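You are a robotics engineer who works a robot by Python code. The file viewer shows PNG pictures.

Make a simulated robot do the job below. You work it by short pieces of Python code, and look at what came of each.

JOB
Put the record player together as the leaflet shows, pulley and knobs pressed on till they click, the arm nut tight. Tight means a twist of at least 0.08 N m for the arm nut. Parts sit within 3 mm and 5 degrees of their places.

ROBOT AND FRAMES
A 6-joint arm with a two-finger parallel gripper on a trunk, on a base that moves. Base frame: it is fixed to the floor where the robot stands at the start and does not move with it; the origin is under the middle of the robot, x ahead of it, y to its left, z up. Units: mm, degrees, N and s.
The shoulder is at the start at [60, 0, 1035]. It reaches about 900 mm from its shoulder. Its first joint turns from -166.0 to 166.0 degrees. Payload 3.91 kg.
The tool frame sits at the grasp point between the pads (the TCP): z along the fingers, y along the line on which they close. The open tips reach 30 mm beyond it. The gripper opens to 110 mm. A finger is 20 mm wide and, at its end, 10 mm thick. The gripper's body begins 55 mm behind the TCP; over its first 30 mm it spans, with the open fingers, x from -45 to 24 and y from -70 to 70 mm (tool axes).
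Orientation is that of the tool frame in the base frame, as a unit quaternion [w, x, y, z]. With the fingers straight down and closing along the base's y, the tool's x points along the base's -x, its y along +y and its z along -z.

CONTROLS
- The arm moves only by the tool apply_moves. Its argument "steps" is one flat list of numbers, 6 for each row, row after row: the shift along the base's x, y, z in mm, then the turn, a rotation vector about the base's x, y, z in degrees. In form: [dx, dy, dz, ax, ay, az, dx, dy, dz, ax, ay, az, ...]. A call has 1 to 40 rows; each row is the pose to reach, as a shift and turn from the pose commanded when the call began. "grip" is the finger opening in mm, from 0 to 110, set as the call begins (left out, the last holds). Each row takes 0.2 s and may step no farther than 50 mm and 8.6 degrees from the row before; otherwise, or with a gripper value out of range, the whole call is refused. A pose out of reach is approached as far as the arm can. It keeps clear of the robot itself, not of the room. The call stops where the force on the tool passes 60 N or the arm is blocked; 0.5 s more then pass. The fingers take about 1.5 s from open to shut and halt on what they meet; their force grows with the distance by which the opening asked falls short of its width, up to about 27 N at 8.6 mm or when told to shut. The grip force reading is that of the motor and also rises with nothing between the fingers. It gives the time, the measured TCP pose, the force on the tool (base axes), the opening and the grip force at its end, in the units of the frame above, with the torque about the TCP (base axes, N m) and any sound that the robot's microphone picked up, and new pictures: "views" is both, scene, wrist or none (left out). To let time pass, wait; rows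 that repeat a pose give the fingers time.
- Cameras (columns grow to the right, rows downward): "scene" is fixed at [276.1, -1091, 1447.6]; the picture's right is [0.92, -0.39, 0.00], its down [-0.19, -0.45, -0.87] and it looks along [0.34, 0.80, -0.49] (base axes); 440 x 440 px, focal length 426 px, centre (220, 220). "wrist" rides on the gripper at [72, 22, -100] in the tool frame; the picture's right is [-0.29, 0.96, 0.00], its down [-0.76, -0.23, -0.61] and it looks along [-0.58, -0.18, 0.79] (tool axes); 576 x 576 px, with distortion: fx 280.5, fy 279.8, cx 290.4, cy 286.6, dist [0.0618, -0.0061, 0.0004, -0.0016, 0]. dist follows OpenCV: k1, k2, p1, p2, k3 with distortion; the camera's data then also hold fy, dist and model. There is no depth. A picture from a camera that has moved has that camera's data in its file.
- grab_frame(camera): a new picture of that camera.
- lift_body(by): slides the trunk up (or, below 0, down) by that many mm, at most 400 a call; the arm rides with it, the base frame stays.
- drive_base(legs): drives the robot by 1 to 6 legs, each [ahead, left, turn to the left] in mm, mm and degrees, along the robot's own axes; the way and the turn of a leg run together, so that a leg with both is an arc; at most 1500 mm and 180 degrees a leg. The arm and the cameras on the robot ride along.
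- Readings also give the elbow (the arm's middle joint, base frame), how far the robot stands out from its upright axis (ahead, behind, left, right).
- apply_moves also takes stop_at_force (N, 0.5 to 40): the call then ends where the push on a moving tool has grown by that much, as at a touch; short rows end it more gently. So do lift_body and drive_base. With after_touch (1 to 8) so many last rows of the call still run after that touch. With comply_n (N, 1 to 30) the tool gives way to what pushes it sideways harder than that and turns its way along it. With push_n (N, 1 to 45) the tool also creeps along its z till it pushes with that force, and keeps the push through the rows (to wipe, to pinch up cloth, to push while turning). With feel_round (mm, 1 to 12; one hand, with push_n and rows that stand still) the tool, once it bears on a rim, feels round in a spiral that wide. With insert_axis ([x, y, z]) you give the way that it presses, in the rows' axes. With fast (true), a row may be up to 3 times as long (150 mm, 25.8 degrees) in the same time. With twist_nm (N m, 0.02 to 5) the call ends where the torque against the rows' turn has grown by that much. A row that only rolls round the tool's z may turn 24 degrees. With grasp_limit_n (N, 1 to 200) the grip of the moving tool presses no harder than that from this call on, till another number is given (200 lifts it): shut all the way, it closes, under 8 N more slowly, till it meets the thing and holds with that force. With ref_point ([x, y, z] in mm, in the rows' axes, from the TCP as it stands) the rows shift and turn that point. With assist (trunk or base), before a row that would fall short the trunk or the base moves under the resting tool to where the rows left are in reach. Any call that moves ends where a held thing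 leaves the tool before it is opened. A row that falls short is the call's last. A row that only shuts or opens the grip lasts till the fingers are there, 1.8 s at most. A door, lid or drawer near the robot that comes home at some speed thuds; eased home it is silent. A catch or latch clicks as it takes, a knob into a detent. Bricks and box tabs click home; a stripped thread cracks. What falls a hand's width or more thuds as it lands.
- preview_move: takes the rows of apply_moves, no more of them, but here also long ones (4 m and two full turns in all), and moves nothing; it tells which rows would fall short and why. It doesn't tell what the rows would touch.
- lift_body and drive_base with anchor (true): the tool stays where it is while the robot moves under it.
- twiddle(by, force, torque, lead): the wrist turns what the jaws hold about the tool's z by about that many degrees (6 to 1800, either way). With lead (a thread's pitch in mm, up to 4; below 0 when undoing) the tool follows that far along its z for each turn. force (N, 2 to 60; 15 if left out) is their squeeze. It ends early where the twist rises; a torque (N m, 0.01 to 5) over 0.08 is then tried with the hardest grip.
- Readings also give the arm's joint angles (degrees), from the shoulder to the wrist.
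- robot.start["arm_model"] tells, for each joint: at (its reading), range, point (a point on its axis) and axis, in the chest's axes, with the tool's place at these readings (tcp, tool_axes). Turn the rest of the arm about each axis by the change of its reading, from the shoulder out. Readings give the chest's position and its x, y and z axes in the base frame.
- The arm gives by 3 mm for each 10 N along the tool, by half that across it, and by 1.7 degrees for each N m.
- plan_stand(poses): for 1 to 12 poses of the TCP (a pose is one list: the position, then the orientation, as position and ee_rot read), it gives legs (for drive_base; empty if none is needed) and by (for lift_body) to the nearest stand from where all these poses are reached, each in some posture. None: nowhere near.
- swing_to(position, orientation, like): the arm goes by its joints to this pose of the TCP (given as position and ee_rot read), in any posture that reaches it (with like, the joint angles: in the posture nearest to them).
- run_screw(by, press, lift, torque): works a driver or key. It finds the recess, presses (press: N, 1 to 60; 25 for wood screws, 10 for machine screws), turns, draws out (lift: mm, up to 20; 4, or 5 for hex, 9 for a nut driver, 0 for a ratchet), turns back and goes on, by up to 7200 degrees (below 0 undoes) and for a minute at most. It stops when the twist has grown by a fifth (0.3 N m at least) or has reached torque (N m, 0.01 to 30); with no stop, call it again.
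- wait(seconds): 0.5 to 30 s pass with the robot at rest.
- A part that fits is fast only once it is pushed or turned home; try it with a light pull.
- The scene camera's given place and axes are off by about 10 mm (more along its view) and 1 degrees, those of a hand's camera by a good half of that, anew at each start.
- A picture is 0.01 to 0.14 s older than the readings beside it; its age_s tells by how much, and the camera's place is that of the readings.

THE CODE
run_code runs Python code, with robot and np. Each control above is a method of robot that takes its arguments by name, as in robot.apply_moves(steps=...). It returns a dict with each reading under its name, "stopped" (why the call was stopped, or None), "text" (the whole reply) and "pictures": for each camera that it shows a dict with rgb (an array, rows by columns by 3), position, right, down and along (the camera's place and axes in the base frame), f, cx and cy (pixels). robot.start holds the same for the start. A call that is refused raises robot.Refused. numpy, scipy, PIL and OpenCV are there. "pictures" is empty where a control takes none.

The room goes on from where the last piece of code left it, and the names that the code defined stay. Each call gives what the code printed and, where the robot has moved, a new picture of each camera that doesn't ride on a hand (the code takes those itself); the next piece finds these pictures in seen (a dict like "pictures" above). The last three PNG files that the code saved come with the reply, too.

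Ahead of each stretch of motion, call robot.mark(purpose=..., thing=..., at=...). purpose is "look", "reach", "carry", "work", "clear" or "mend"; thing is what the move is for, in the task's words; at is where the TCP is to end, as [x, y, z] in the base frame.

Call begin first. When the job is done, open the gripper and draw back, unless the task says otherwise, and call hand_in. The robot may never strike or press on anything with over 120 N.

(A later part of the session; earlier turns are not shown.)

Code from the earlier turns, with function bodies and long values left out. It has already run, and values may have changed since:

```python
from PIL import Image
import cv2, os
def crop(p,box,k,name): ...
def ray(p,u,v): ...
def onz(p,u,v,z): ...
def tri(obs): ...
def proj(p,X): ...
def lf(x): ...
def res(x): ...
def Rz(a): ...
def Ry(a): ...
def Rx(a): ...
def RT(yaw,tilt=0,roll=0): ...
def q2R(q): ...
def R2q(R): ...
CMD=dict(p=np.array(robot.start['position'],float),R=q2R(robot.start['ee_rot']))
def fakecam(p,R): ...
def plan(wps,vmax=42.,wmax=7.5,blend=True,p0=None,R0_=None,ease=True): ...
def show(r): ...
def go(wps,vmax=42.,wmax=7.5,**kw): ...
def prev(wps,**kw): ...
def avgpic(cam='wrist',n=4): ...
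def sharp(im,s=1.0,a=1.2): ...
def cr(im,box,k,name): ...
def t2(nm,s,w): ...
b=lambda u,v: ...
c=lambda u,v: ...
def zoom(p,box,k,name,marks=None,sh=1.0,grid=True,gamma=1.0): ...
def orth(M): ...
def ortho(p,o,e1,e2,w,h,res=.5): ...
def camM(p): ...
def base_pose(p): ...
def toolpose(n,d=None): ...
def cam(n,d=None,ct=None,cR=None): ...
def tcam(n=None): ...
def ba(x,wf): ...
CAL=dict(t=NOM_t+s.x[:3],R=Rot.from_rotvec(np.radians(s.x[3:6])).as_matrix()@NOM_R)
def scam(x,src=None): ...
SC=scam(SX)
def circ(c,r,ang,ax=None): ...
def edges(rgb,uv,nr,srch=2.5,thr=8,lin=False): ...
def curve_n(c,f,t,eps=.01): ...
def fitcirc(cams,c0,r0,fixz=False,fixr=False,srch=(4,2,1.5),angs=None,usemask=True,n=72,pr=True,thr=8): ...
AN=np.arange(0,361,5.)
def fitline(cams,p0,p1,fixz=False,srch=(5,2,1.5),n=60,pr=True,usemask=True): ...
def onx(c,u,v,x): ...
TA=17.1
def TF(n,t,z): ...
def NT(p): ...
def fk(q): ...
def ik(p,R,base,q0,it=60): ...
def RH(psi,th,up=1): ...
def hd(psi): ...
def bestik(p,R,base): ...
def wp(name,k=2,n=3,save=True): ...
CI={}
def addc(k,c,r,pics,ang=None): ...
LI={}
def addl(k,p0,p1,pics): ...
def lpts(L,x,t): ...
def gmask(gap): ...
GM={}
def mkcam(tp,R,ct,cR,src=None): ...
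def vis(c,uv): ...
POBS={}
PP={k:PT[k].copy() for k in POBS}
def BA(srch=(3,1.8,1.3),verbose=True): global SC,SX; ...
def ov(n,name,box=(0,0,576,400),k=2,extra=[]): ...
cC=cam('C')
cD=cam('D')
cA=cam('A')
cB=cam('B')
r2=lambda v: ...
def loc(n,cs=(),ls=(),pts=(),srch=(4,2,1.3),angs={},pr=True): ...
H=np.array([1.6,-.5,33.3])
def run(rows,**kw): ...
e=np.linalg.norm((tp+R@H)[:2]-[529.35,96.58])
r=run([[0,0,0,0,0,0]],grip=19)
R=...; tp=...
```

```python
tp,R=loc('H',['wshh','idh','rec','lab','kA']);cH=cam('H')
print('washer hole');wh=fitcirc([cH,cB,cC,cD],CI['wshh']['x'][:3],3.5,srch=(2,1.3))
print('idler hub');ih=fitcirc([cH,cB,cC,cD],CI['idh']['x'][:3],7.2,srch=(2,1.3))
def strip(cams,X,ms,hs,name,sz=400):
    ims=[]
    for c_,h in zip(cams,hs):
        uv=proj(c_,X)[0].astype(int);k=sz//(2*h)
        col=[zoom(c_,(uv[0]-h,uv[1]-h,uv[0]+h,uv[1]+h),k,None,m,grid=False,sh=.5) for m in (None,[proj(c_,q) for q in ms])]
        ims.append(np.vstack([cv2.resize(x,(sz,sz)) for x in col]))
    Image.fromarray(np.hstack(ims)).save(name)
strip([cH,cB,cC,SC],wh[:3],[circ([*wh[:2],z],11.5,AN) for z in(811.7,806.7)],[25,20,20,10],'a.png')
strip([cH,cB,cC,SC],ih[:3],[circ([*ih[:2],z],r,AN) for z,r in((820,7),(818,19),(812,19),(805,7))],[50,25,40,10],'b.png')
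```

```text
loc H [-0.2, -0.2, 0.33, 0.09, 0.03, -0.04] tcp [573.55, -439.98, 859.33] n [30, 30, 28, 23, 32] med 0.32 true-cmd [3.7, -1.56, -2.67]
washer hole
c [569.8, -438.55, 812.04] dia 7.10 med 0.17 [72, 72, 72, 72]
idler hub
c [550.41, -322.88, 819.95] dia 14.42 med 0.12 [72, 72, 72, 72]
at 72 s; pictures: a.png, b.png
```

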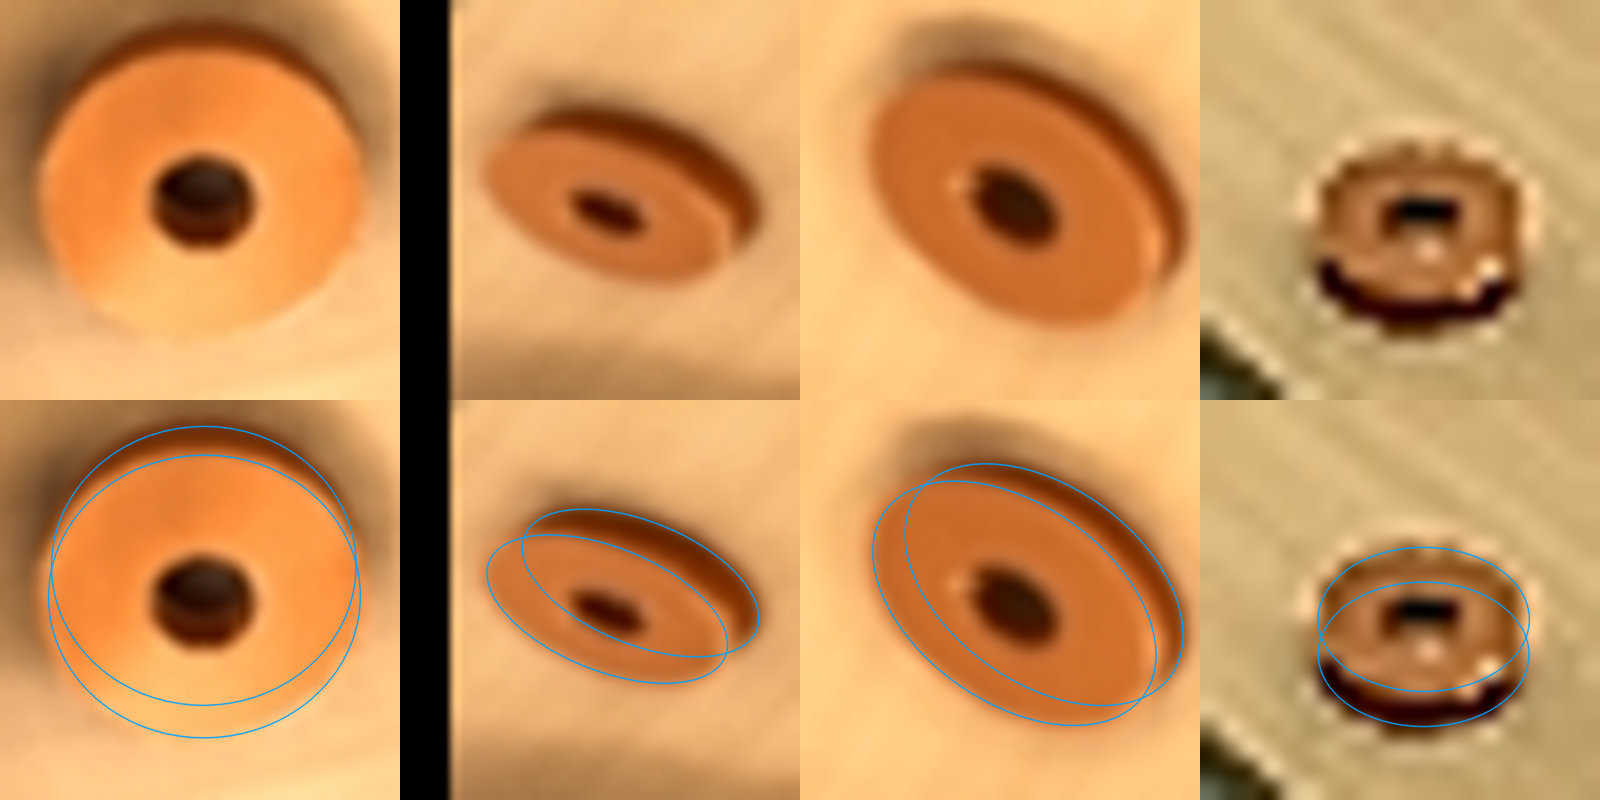

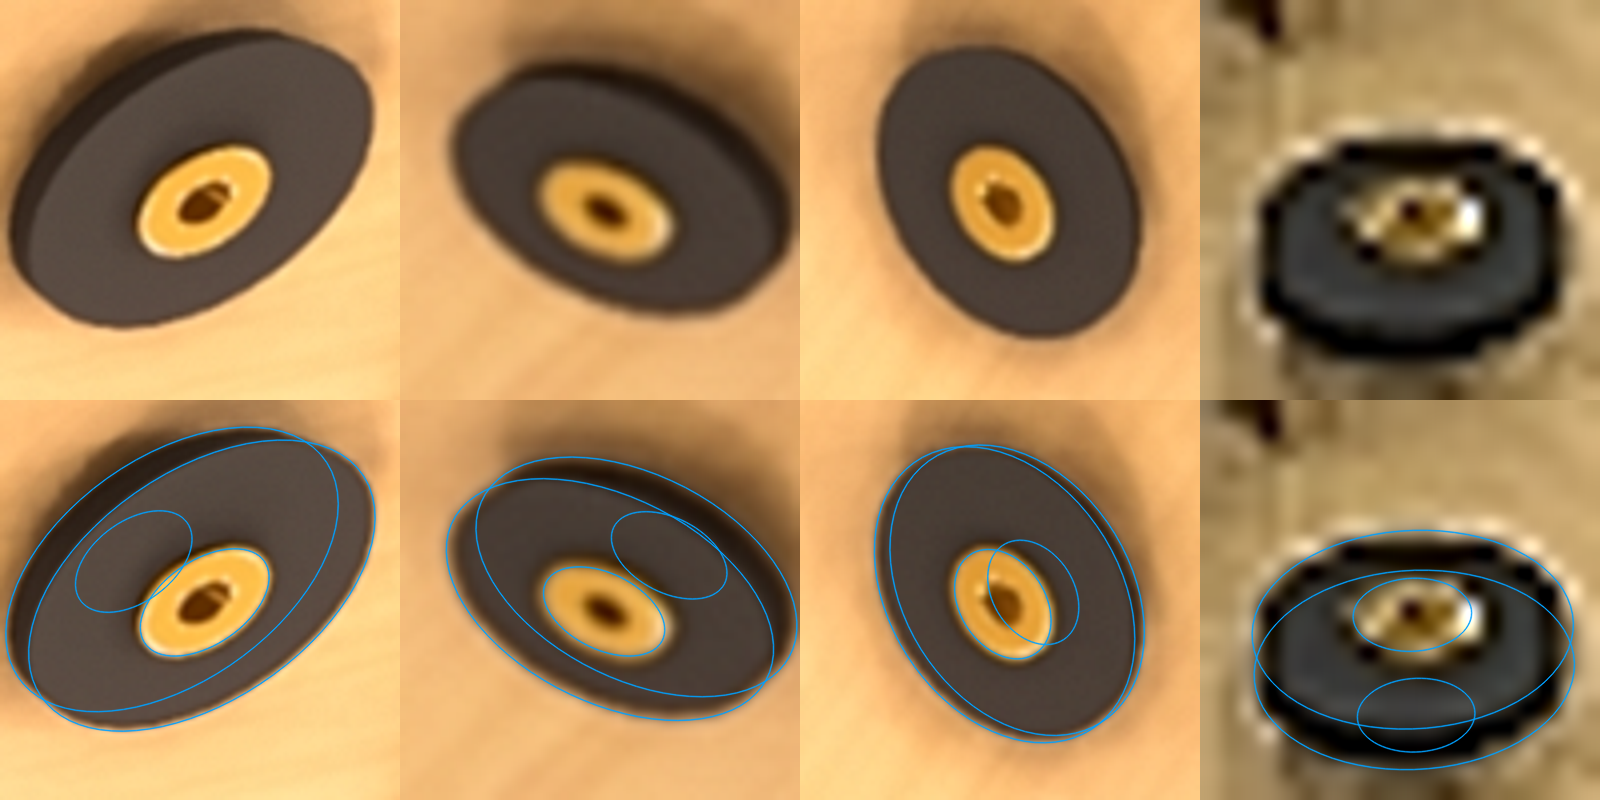

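```python
WS=wh[:2]
tgt=np.r_[WS,838.2];go([(tgt-[2.3,-.8,-.8],RT(TA))],vmax=9)
wp('H2',save=False);tp,R=loc('H2',['wshh','idh','rec','lab','kA']);print(r2(tgt-tp))
```

```text
t 72.9 p [568.9, -436.3, 838.8] F [-0.9, -0.1, 7.2] M [-0.04, 0.11, -0.05] gap 37.5 gf 0.0 J [11.0, 43.6, 0.0, 95.9, 0.3, 40.2, -27.9] | stop: None
   > joints allow a turn about the tool's z of: [200.0, -140.0]
   cmd-meas [-1.4 -1.5  0.2] [-0.1  0.3 -0.3]
loc H2 [0.16, -0.32, 0.73, 0.08, 0.04, -0.05] tcp [569.37, -436.59, 838.82] n [30, 30, 25, 15, 25] med 0.3 true-cmd [1.87, 1.16, -0.18]
[0.43, -1.96, -0.62]
at 73 s; pictures: scene
```

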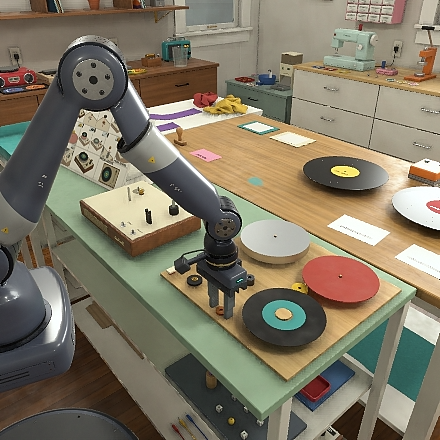

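```python
cH=cam('H')
bf=fitline([cH,cB,cC,cD,cam('p1')],TF(391.5,-400,806),TF(391.5,-700,806),srch=(2,1.3));print([NT(q) for q in bf])
bl=fitline([cB,cC,cD,cam('p1'),cA],TF(400,-384,806),TF(600,-384,806),srch=(2,1.3));print([NT(q) for q in bl])
ft=fitline([cH,cB,cC,cam('p1'),cA],TF(316,-100,797),TF(316,-700,797),srch=(4,2,1.3));print([NT(q) for q in ft])
ims=[]
for c_,X in((cH,TF(392,-560,806)),(cB,TF(392,-400,806)),(cC,TF(392,-560,806)),(cC,TF(450,-384,806))):
    uv=proj(c_,X)[0].astype(int);ims.append(zoom(c_,(uv[0]-20,uv[1]-20,uv[0]+20,uv[1]+20),10,None,[proj(c_,np.linspace(*bf,50)),proj(c_,np.linspace(*bl,50))],grid=False,sh=.5))
Image.fromarray(np.hstack(ims)).save('a.png')
zoom(cam('H2'),(220,190,360,300),8,'b.png')
```

```text
[ 490.6 -267.6  805. ] [ 580.  -553.9  805. ] ang -72.65 med 0.08 [50, 33, 54, 56, 60]
[array([ 390.2, -400. ,  805. ]), array([ 391.5, -700. ,  805. ])]
[ 494.6 -247.4  805.4] [ 685.5 -187.7  805.4] ang 17.37 med 0.10 [60, 42, 41, 60, 45]
[array([ 400. , -381.9,  805.4]), array([ 600. , -380.9,  805.4])]
[329.8  -3.2 795. ] [ 506.4 -576.6  795. ] ang -72.88 med 0.18 [11, 6, 0, 49, 0]
[array([ 314.3, -100. ,  795. ]), array([ 314.4, -700. ,  795. ])]
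at 73 s; pictures: a.png, b.png
```

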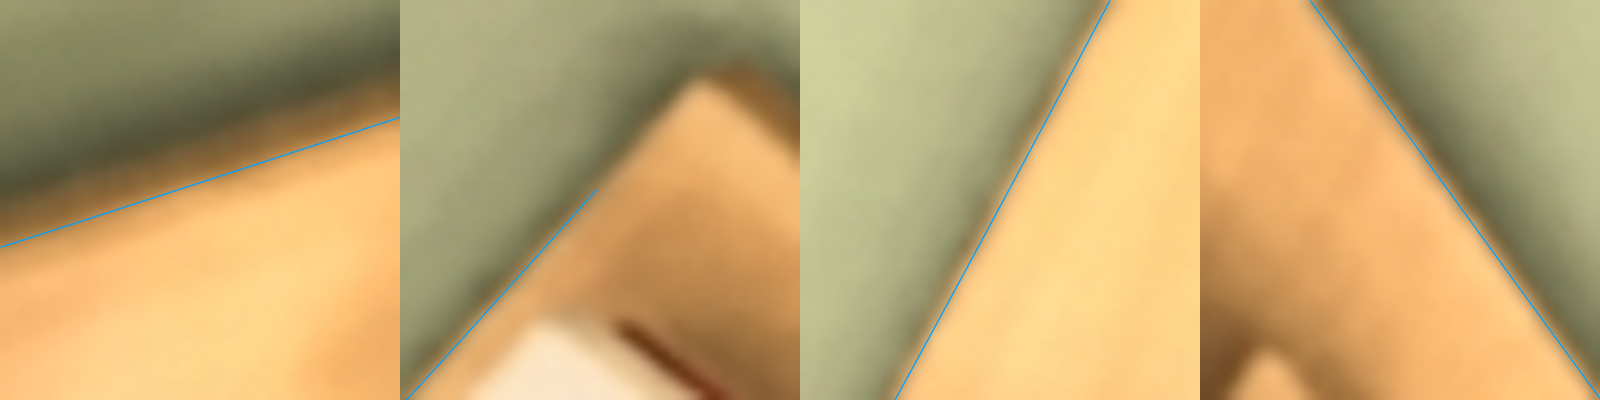

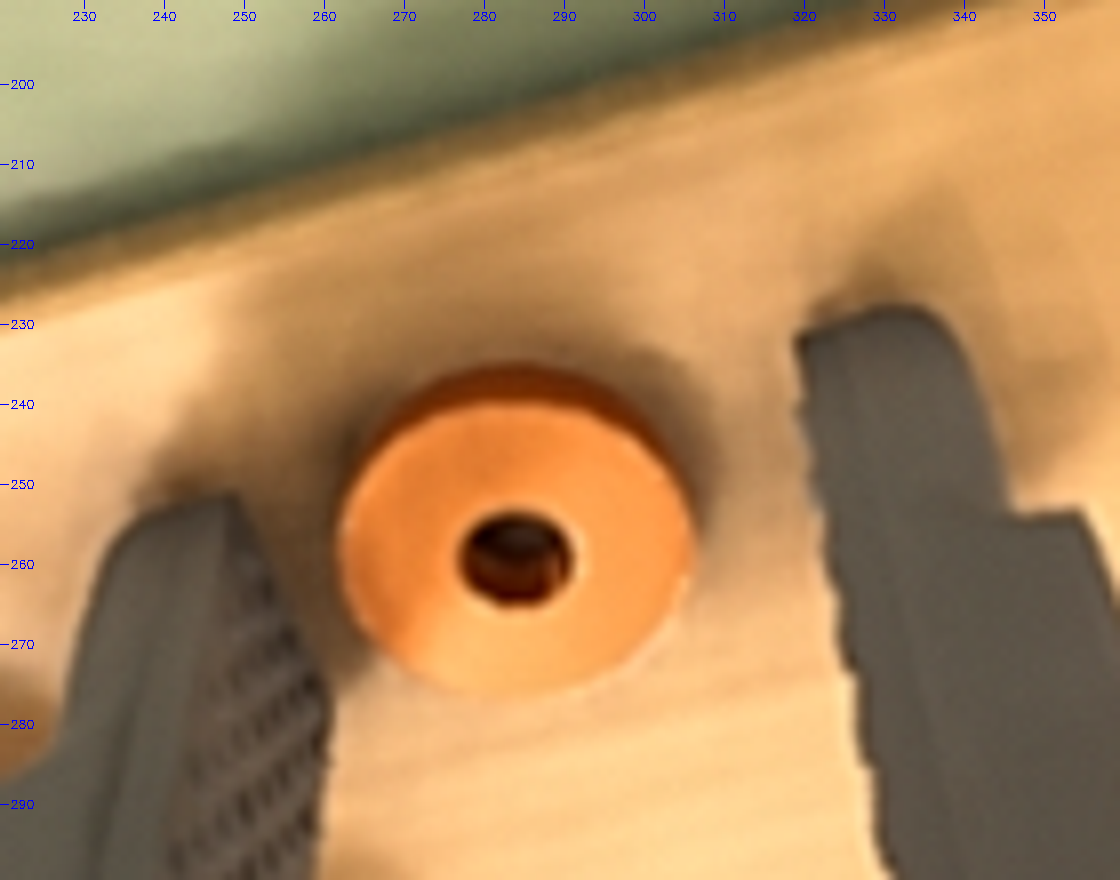

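```python
FING=[]
for g,l,r_ in[(10.4,(271.9,244.5),(294.2,238.5)),(24,(259.7,248.3),(306.5,235.7)),(34,(251.9,250.2),(315.6,232.5)),(37.5,(248.3,250.8),(318.7,231.8)),(110.2,(189.3,267),(389,211.5))]:
    FING+=[((10,-g/2-1.05,30),l),((10,g/2+1.05,30),r_)]
FING+=[((-10,-56.15,30),(205,292)),((-10,56.15,30),(391.7,244.5)),((-10,-18.05,30),(263.9,277)),((-10,-19.8,30),(261.7,277.7))]
for k in('wshh','idh','rec','lab','kA'): CI[k]['pics']['H']=None
for k in('mot','idp'): CI[k]['pics']['G14']=None;CI[k]['pics']['G']=None
LI['pb']['pics']+=['G','G14']
for k in('cw','wsh','idl','hubh','k1','k2'): CI[k]['pics']={} if False else CI[k]['pics']
OLD={k:CI.pop(k) for k in('cw','wsh','idl','hubh','k1','k2')}
addl('bf',TF(390.2,-400,805),TF(391.5,-700,805),['H','B','C','D','p1']);addl('bl',TF(400,-381.9,805.4),TF(600,-380.9,805.4),['B','C','D','p1','A'])
POBS['spt']['G']=np.array([453.5,356.5])/2-.25
t_old=CAL['t'].copy();BA(srch=(1.8,1.3))
```

```text
cal [7.12, 3.2, -6.57, -0.41, -0.13, 0.22] sd [0.32, 0.21, 0.43, 0.05, 0.08, 0.07] fw [9.61] cost 78.14396291832539 fing [0.05, 0.13, -0.27, 0.03, 0.54, -0.43, -0.34, -0.59, -0.17, 0.02, -0.32, 0.06, 0.47, 0.23, -0.2, -0.14, -0.01, 0.26, 0.13, 0.15, 0.31, 0.28, 0.44, -0.44, 0.04, 0.25, -0.54, 0.26]
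  A [-0.51, 0.51, 0.04, -0.05, -0.01, -0.02]
  B [-0.34, -0.99, 0.06, 0.0, 0.02, -0.05]
  C [0.32, -0.18, -0.26, 0.06, 0.02, 0.05]
  D [0.03, 0.58, -0.18, -0.01, 0.01, 0.01]
  E [0.16, 0.2, -0.15, -0.02, -0.04, 0.02]
  G [0.68, -0.1, 0.24, -0.0, -0.02, -0.01]
  G14 [0.06, -0.45, -0.1, -0.01, -0.0, 0.0]
  H [-0.01, 0.1, 0.11, 0.06, 0.03, -0.03]
  p1 [-0.44, 0.34, 0.25, 0.01, -0.01, -0.01]
  lab [675.62, -520.27, 832.39] nt [ 492.8 -695.9  832.4] dia 90.2
  pla [798.53, -261.46, 843.43] nt [ 686.3 -484.7  843.4] dia 183.9
  mat [861.35, -461.38, 833.02] nt [ 687.6 -694.3  833. ] dia 175.9
  rec [675.82, -520.33, 832.12] nt [ 492.9 -696.   832.1] dia 174.6
  cwh [669.38, -372.43, 826.58] nt [ 530.3 -552.8  826.6] dia 8.4
  ada [762.29, -445.44, 819.17] nt [ 597.6 -649.9  819.2] dia 37.5
  idh [548.85, -322.66, 822.36] nt [ 429.7 -469.8  822.4] dia 14.4
  wshh [568.28, -438.4, 814.5] nt [ 414.3 -586.1  814.5] dia 7.1
  mot [527.26, 97.49, 858.61] nt [532.6 -61.9 858.6] dia 15.7
  idp [523.49, 123.45, 857.98] nt [536.6 -35.9 858. ] dia 37.6
  kA [640.52, -268.72, 825.36] nt [ 533.2 -445.2  825.4] dia 21.1
  kB [661.52, -317.12, 825.3] nt [ 539.  -497.6  825.3] dia 21.0
  pf [array([ 376.9, -268. ,  857. ]), array([374.5,  10. , 857. ])]
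  pr [array([ 385. , -273.6,  856.4]), array([ 588. , -271.6,  856.4])]
  pb [array([ 592.1, -268. ,  857.7]), array([590. ,  10. , 857.7])]
  bf [array([ 388.7, -400. ,  807.5]), array([ 390.2, -700. ,  807.5])]
  bl [array([ 400., -381.,  808.]), array([ 600., -380.,  808.])]
  spb [484.63, 69.0, 858.07] [483.5 -76.5 858.1]
  spt [484.46, 68.49, 900.81] [483.2 -77.  900.8]
  pvt [582.86, -60.08, 908.55] [ 539.4 -228.8  908.5]
  bc [484.29, -250.67, 805.28] [ 389.2 -382.   805.3]
  mot [527.04, 97.85, 858.49] [532.5 -61.4 858.5]
  idp [523.23, 124.12, 857.67] [536.6 -35.2 857.7]
  k1 [434.46, -71.94, 859.3] [ 394.1 -196.5  859.3]
  k2 [450.68, -122.39, 859.56] [ 394.8 -249.5  859.6]
  cfr [440.89, -150.41, 855.96] [ 377.2 -273.4  856. ]
  cbr [645.81, -85.14, 857.08] [ 592.2 -271.3  857.1]
  idl [548.88, -322.66, 822.42] [ 429.7 -469.8  822.4]
  wsh [568.21, -438.2, 814.54] [ 414.2 -585.9  814.5]
  hub [633.06, -231.23, 829.28] [ 537.1 -407.2  829.3]
at 73 s; pictures: none, as the robot has not moved
```

```python
ZB=808.4;GM.clear()
cA,cB,cC,cD,cE,cH=[cam(n) for n in 'ABCDEH']
WS=CI['wshh']['x'][:2].copy()
tp,R=loc('H2',['wshh','idh','rec','lab','kA']);d=np.r_[WS,840]-tp;print(r2(d))
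run([[d[0],d[1],3.6,0,0,0]]*3)
wp('H3',save=False);tp,R=loc('H3',['wshh','idh','rec','lab','kA']);print(r2(np.r_[WS,840]-tp))
```

```text
loc H2 [0.34, -0.06, 0.53, 0.05, 0.04, -0.03] tcp [569.55, -436.33, 838.63] n [30, 30, 25, 14, 25] med 0.25 true-cmd [2.05, 1.42, -0.37]
[-1.26, -2.07, 1.37]
t 73.6 p [567.4, -438.2, 841.0] F [0.0, 0.4, -0.3] M [0.01, -0.04, -0.01] gap 37.7 gf 0.1 J [11.4, 43.3, 0.0, 96.2, 0.3, 40.3, -28.3] | stop: None
   > mean force: [-0.22, -0.07, -0.23]
   > joints allow a turn about the tool's z of: [200.0, -140.0]
   cmd-meas [-1.2 -1.6  1.6] [-0.2  0.3 -0.3]
loc H3 [0.1, -0.27, -0.61, 0.01, 0.05, -0.07] tcp [567.93, -438.52, 839.72] n [30, 30, 25, 13, 25] med 0.19 true-cmd [1.7, 1.3, -2.88]
[0.35, 0.13, 0.28]
at 74 s; pictures: scene
```

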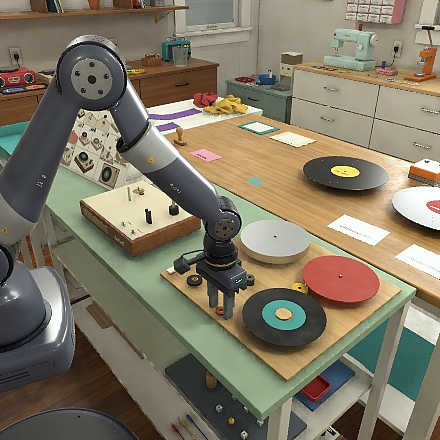

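```python
r=run([[0,0,0,0,0,0]],grip=0)
SPN=(PP['spt'][:2]+PP['spb'][:2])/2
robot.mark(purpose='carry',thing='washer',at=[float(SPN[0]),float(SPN[1]),890.])
p=CMD['p'];CMD['p']=p=p+[0,0,-1]
go([(p+[0,0,35],None),((555,-340,935),None),((510,-100,975),None),((SPN[0]-.5,SPN[1]-15,962),None),((SPN[0]-1.5,SPN[1],950),RT(TA))])
wp('I');tp,R=loc('I',['mot','idp'],['pb'],angs={'mot':(130,260)})
T=tcam('I');xh=fitcirc([T],[0,0,25.2],3.6,fixz=True,usemask=False,srch=(4,2,1.3));xo=fitcirc([T],[0,0,25.2],12,fixz=True,usemask=False,srch=(3,1.5),angs=[(140,220)],fixr=True)
zoom(cam('I'),(230,170,350,290),8,'a.png',[proj(T,circ(xh[:3],xh[3],AN)),proj(T,circ(xh[:3],12,AN)),proj(cam('I'),circ(PP['spt'],3.5,AN)),proj(cam('I'),circ(PP['spb'],3.5,AN))])
```

```text
t 74.4 p [567.6, -438.6, 841.5] F [0.9, -0.1, 1.0] M [0.0, 0.04, 0.0] gap 22.8 gf 27.0 J [11.4, 43.2, 0.0, 96.1, 0.3, 40.4, -28.2] | stop: None
   > mean force: [0.02, -0.25, 0.39]
   > joints allow a turn about the tool's z of: [200.0, -140.0]
   cmd-meas [-1.4 -1.2  1.1] [-0.1  0.2 -0.3]
t 78.5 p [484.3, 72.2, 949.5] F [0.4, 0.6, 0.6] M [-0.03, -0.01, -0.02] gap 22.8 gf 27.2 J [-51.8, 46.1, 0.0, 65.7, -0.1, 67.9, 35.2] | stop: None
   > joints allow a turn about the tool's z of: [130.0, -200.0]
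   cmd-meas [-1.3 -3.5  0.5] [-0.   0.2 -0.3]
loc I [-0.12, -0.04, -0.13, 0.02, 0.01, -0.03] tcp [483.66, 72.09, 949.89] n [0, 49, 25] med 0.07 true-cmd [0.61, 3.34, -0.11]
c [2.1, 0.67, 25.2] dia 5.38 med 0.41 [67]
c [0.88, 0.1, 25.2] dia 24.00 med 0.05 [72]
at 79 s; pictures: scene, I.png, a.png
```

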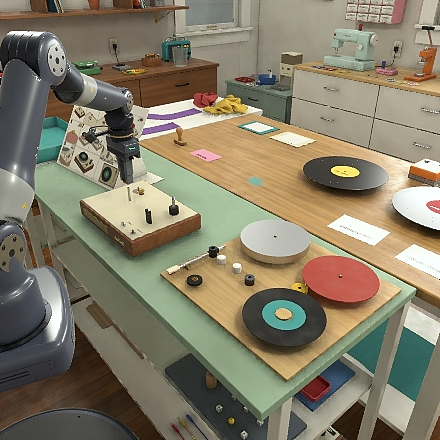

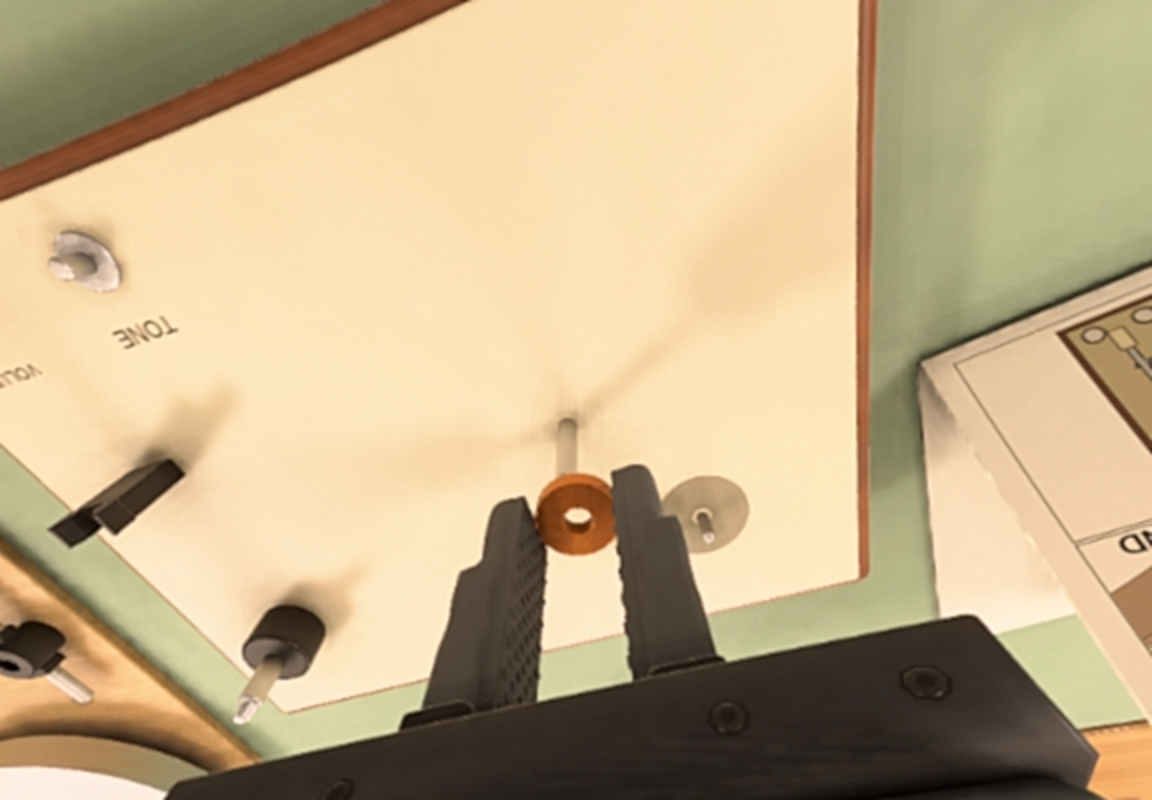

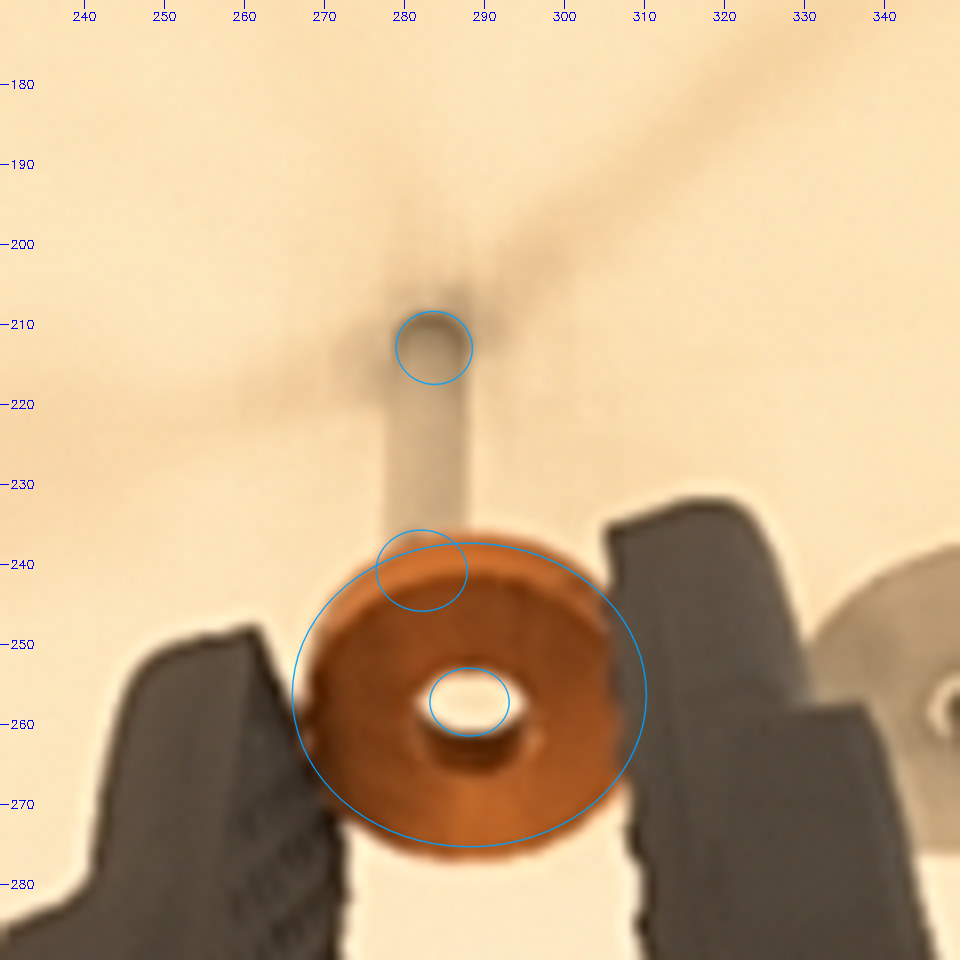

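```python
xo=fitcirc([T,T],[.5,0,25.2],12,fixz=True,usemask=False,srch=(2,1.3),angs=[(140,220),(-40,40)])
H=np.array([xo[0],xo[1],31.3]);SPN=np.array([484.6,68.8])
d=np.r_[SPN,904]-(tp+R@H);print(r2(d))
run([np.r_[d*[1,1,.5],0,0,0],np.r_[d,0,0,0],np.r_[d,0,0,0]])
wp('I2',save=False);tp,R=loc('I2',['idp'],['pb','pf']);print(r2(tp+R@H),SPN)
zoom(cam('I2'),(230,170,350,290),8,'a.png',[proj(cam('I2'),circ([*SPN,z],3.3,AN)) for z in(858,880,901)])
```

```text
c [0.39, 0.24, 25.2] dia 23.09 med 0.07 [72, 66]
[1.25, -3.43, -14.59]
t 79.5 p [483.7, 67.1, 934.6] F [-0.4, -0.3, -0.1] M [-0.03, -0.01, -0.05] gap 22.8 gf 27.1 J [-51.3, 46.8, 0.0, 67.4, -0.1, 65.5, 34.7] | stop: None
   > joints allow a turn about the tool's z of: [130.0, -200.0]
   cmd-meas [ 0.6 -1.8  0.8] [-0.   0.2 -0.3]
loc I2 [1.17, -0.31, 0.83, -0.01, -0.02, -0.06] tcp [484.72, 66.56, 934.83] n [54, 22, 17] med 0.1 true-cmd [0.42, 1.25, -0.58]
[484.41, 66.72, 903.53] [484.6  68.8]
at 80 s; pictures: scene, a.png
```

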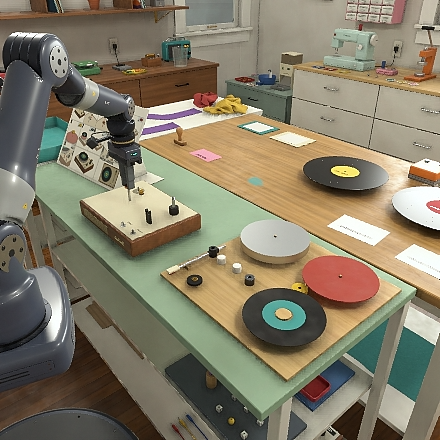

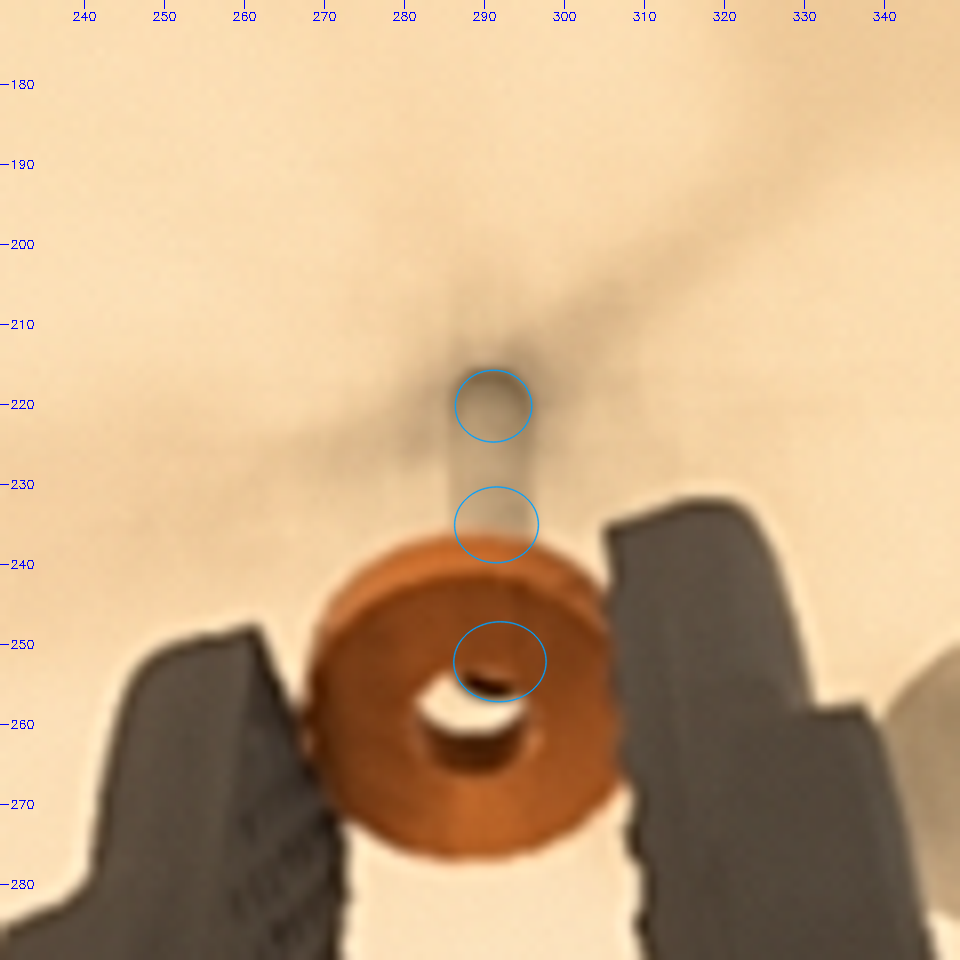

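```python
SPN=np.array([484.6,68.5])
run([[.1,1.6,-1,0,0,0]]*2)
wp('I2',save=False);tp,R=loc('I2',['idp'],['pb','pf']);print(r2(tp+R@H),SPN)
r=run([[0,0,0,0,0,0]]*3,push_n=5,feel_round=2.5)
wp('I3',save=False);tp,R=loc('I3',['idp'],['pb','pf']);print(r2(tp+R@H),SPN)
zoom(cam('I3'),(230,190,390,320),7,'a.png')
```

```text
t 80.0 p [484.9, 69.2, 934.4] F [0.4, -0.3, 0.4] M [-0.04, -0.02, 0.01] gap 22.8 gf 27.0 J [-51.5, 47.2, 0.0, 67.0, -0.1, 65.6, 34.9] | stop: None
   > joints allow a turn about the tool's z of: [130.0, -200.0]
   cmd-meas [-0.5 -2.3  0. ] [-0.   0.2 -0.3]
loc I2 [-0.18, -0.39, 0.23, -0.01, 0.01, -0.05] tcp [484.59, 68.92, 933.44] n [52, 21, 16] med 0.09 true-cmd [0.19, 2.01, -0.98]
[484.28, 69.04, 902.14] [484.6  68.5]
t 90.8 p [485.7, 66.5, 889.5] F [-0.8, 1.9, -0.2] M [0.05, 0.01, 0.01] gap 22.8 gf 27.2 J [-51.3, 50.5, 0.0, 69.4, 0.4, 59.5, 34.4] | stop: stopped in row 3: it sank and bears again, or is held from two sides; the commanded pose is now the measured one
   > mean force: [-0.83, -0.6, 2.31]
   > joints allow a turn about the tool's z of: [130.0, -200.0]
   > the tool went since the first touch: [-0.4, -1.1, 0.1]
   > stopped in row 3: it sank and bears again, or is held from two sides; the commanded pose is now the measured one
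   cmd-meas [0. 0. 0.] [0. 0. 0.]
loc I3 [-0.66, 0.56, 0.49, -0.0, 0.01, -0.01] tcp [484.36, 67.28, 890.07] n [46, 0, 7] med 0.11 true-cmd [-1.34, 0.78, 0.57]
[484.01, 67.66, 858.77] [484.6  68.5]
at 91 s; pictures: scene, a.png
```

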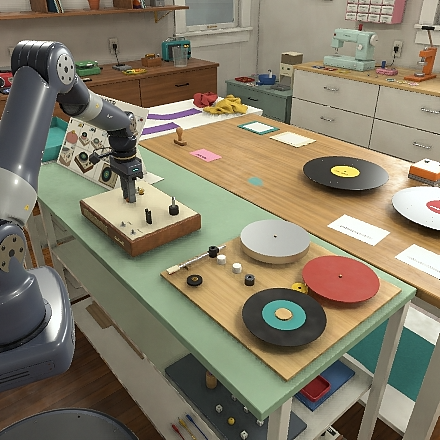

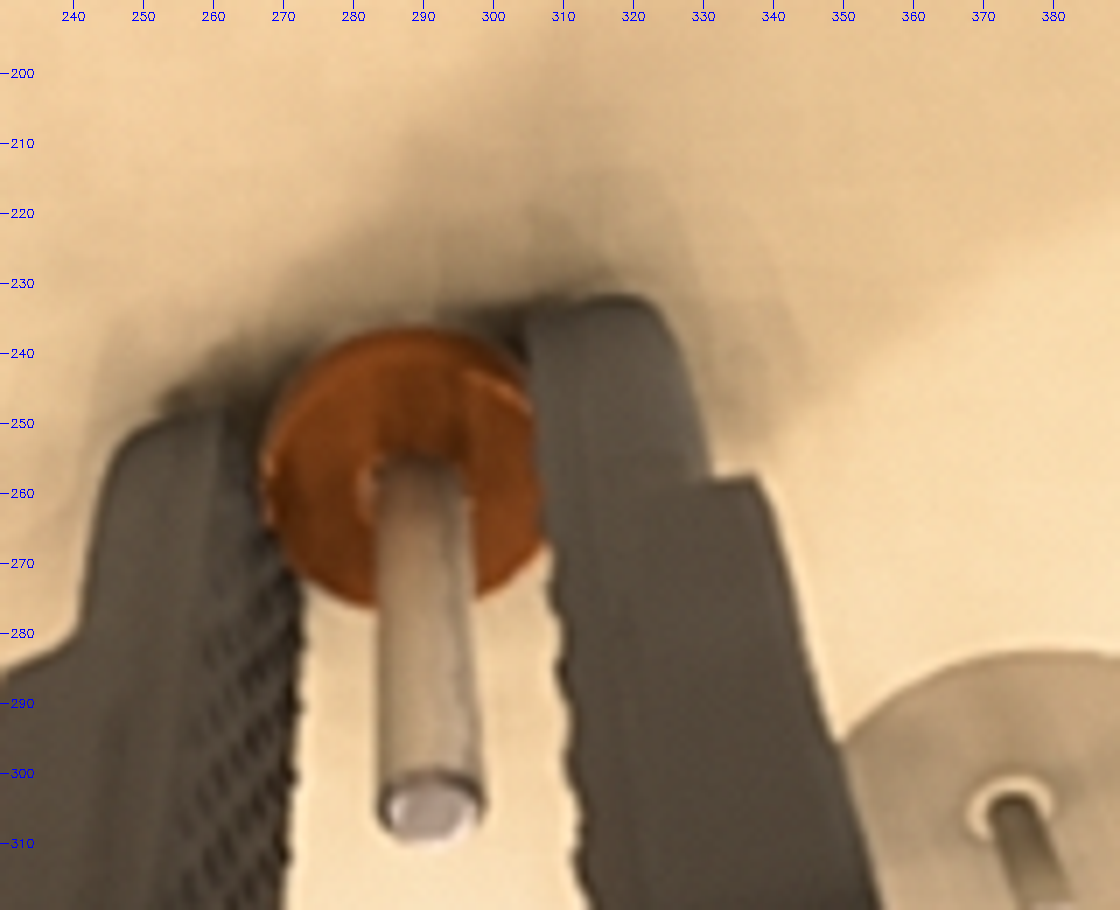

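```python
robot.mark(purpose='clear',thing='washer',at=[484.,68.,950.])
r=run([[0,0,0,0,0,0]],grip=34)
ID=CI['idh']['x'][:2].copy();p=CMD['p'];YI=TA+60
robot.mark(purpose='reach',thing='idler wheel',at=[float(ID[0]),float(ID[1]),842.])
go([(p+[0,0,55],RT(TA)),((495,20,968),RT(TA+8)),((525,-150,960),RT(TA+35)),((ID[0]-2,ID[1]+20,900),RT(YI)),((ID[0]-1,ID[1],872),RT(YI))],grip=54)
wp('J');tp,R=loc('J',['idh','kA','kB','cwh','rec','lab'],['bf','bl'])
```

```text
t 91.5 p [484.8, 66.6, 889.5] F [-0.2, 0.6, 0.2] M [0.03, 0.0, 0.0] gap 33.9 gf 0.0 J [-51.2, 50.6, 0.0, 69.2, 0.3, 59.6, 34.3] | stop: None
   > mean force: [-0.39, 0.37, -0.5]
   > joints allow a turn about the tool's z of: [130.0, -200.0]
   cmd-meas [ 0.9 -0.1  0. ] [ 0.  -0.1 -0. ]
t 95.0 p [545.3, -321.3, 873.9] F [0.0, 0.5, -0.3] M [-0.01, -0.01, -0.01] gap 53.6 gf 0.0 J [-4.7, 36.3, 0.0, 101.1, 0.4, 42.8, -72.3] | stop: None
   > joints allow a turn about the tool's z of: [240.0, -100.0]
   cmd-meas [ 2.6 -1.4 -1.9] [-0.3 -0.2 -0.1]
loc J [0.36, 0.1, -0.32, 0.01, 0.01, 0.02] tcp [545.56, -321.59, 872.77] n [30, 0, 41, 30, 0, 0, 17, 10] med 0.2 true-cmd [-2.29, 1.07, 0.77]
at 95 s; pictures: scene, J.png
```

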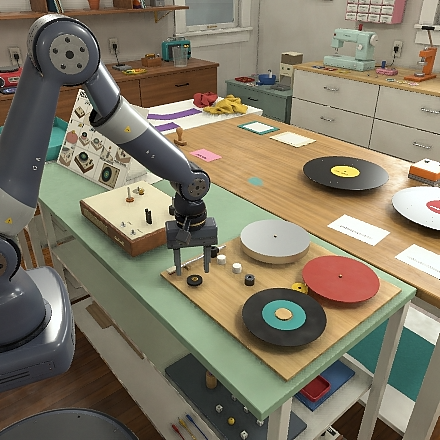

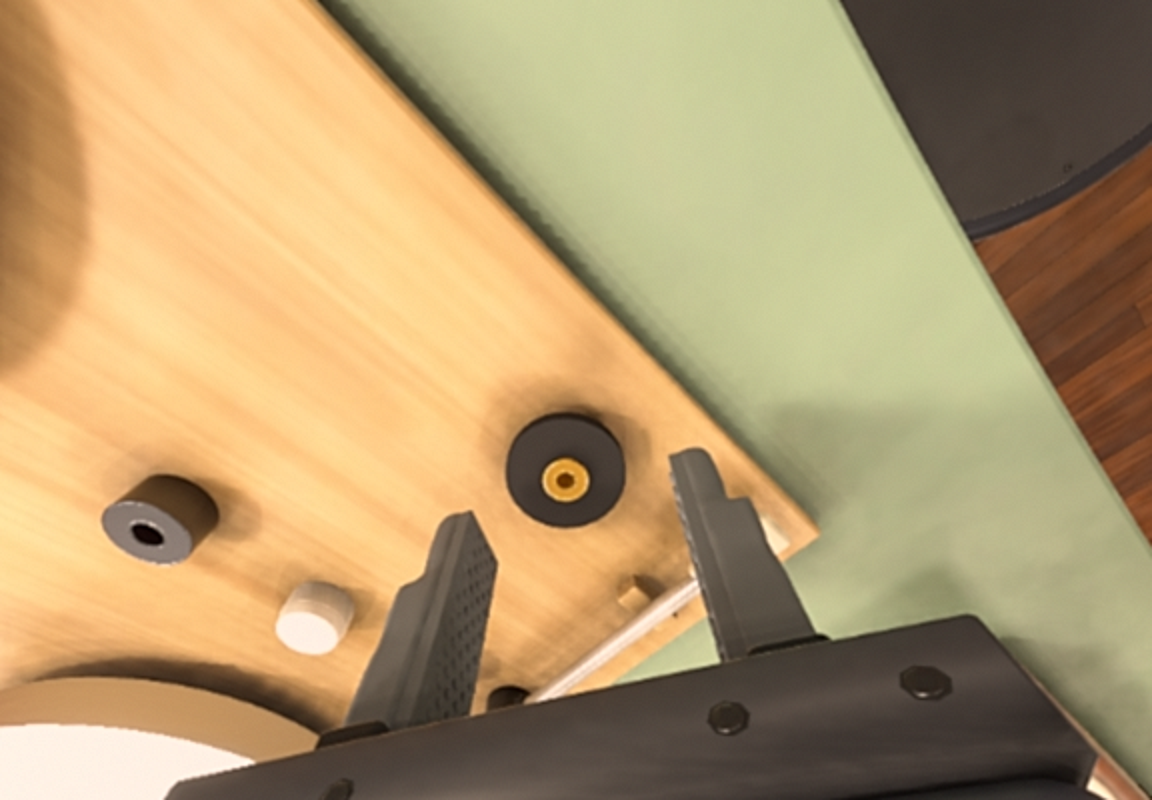

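```python
tgt=np.r_[ID,842.];d=tgt-tp;print(r2(d))
go([(CMD['p']+d+[-1,.5,.5],None)],vmax=10)
wp('J2',save=False);tp,R=loc('J2',['idh','kB','cwh'],['bf']);print(r2(tgt-tp))
zoom(cam('J2'),(210,190,370,310),7,'a.png')
```

```text
[3.29, -1.07, -30.77]
t 96.3 p [549.2, -323.5, 841.5] F [1.3, 0.6, 0.1] M [-0.02, 0.02, 0.02] gap 53.6 gf 0.1 J [-4.5, 40.9, 0.0, 100.9, 0.5, 38.4, -72.6] | stop: None
   > joints allow a turn about the tool's z of: [240.0, -100.0]
   cmd-meas [0.9 0.3 0.2] [-0.3 -0.2 -0.1]
loc J2 [-0.09, 0.62, -0.31, -0.01, 0.01, -0.01] tcp [548.83, -322.8, 841.28] n [30, 42, 30, 12] med 0.18 true-cmd [-1.31, 0.43, -0.45]
[0.02, 0.13, 0.72]
at 96 s; pictures: scene, a.png
```

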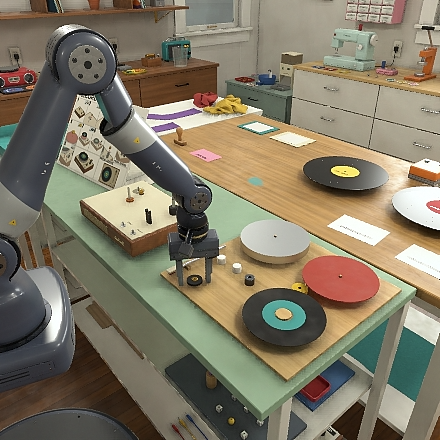

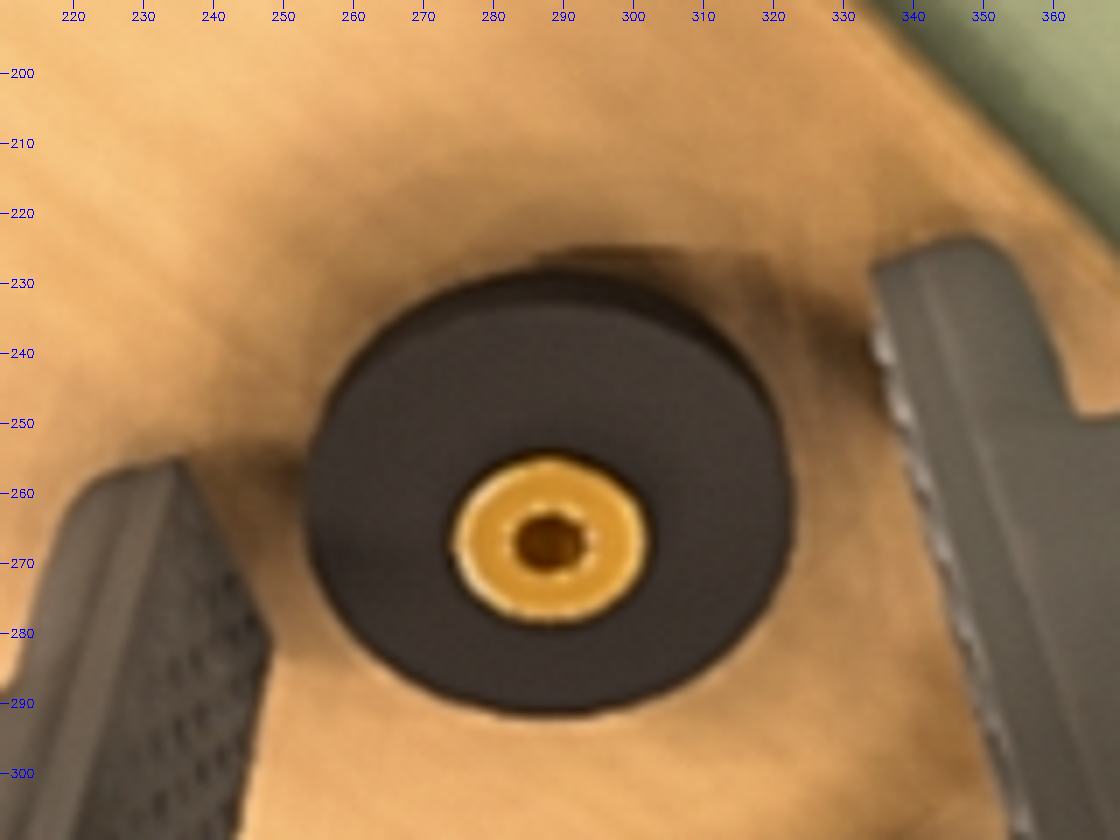

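```python
ipt=tri([(cam('G'),337.3,232.0),(cam('G14'),326.0,221.5),(cam('I'),708/2-.25,537/2-.25),(cam('A'),650.5/2-.25,497/2-.25)]);print(ipt)
cG=cam('G');print(onz(cG,337.3,232.0,873),onz(cG,333.8,220.8,858.6))
IP=CI['idp']['x'][:2].copy()
r=run([[0,0,0,0,0,0]],grip=0)
wp('J3',save=False);tp,R=loc('J3',['kB','cwh'],['bf']);zg=tp[2]
robot.mark(purpose='carry',thing='idler wheel',at=[float(IP[0]),float(IP[1]),893.])
p=CMD['p']
go([(p+[0,0,35],None),((545,-230,935),None),((530,-50,972),None),((IP[0],IP[1]-20,958),None),((IP[0]+.5,IP[1]-1,930),RT(YI))])
wp('K');T=tcam('K');xh=fitcirc([T],[0,0,zg-822.4],7.2,fixz=True,usemask=False,srch=(3,1.5))
```

```text
(array([523.5, 123.3, 872.7]), [0.24, 0.15, 0.29, 0.61])
[523.6 123.5 873. ] [523.  123.2 858.6]
t 97.4 p [549.5, -323.3, 841.3] F [-0.6, 0.1, 0.1] M [-0.01, 0.0, 0.0] gap 36.3 gf 27.5 J [-4.5, 41.0, 0.0, 100.7, 0.4, 38.6, -72.5] | stop: None
   > mean force: [0.0, -0.02, 0.03]
   > joints allow a turn about the tool's z of: [240.0, -100.0]
   cmd-meas [0.6 0.1 0.4] [-0.3 -0.4  0. ]
loc J3 [0.31, 0.9, -0.01, -0.02, 0.0, 0.0] tcp [549.29, -322.48, 841.05] n [42, 30, 15] med 0.21 true-cmd [-0.85, 0.75, -0.68]
t 101.4 p [521.9, 125.6, 932.4] F [-0.6, -0.1, 0.3] M [0.0, 0.0, -0.01] gap 36.3 gf 26.8 J [-51.8, 57.8, 0.0, 47.1, 0.2, 75.1, -24.9] | stop: None
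   > joints allow a turn about the tool's z of: [190.0, -140.0]
   cmd-meas [ 2.1 -3.2 -2.4] [-0.  -0.2  0. ]
c [-0.46, 0.14, 18.65] dia 14.37 med 0.05 [72]
at 101 s; pictures: scene, K.png
```

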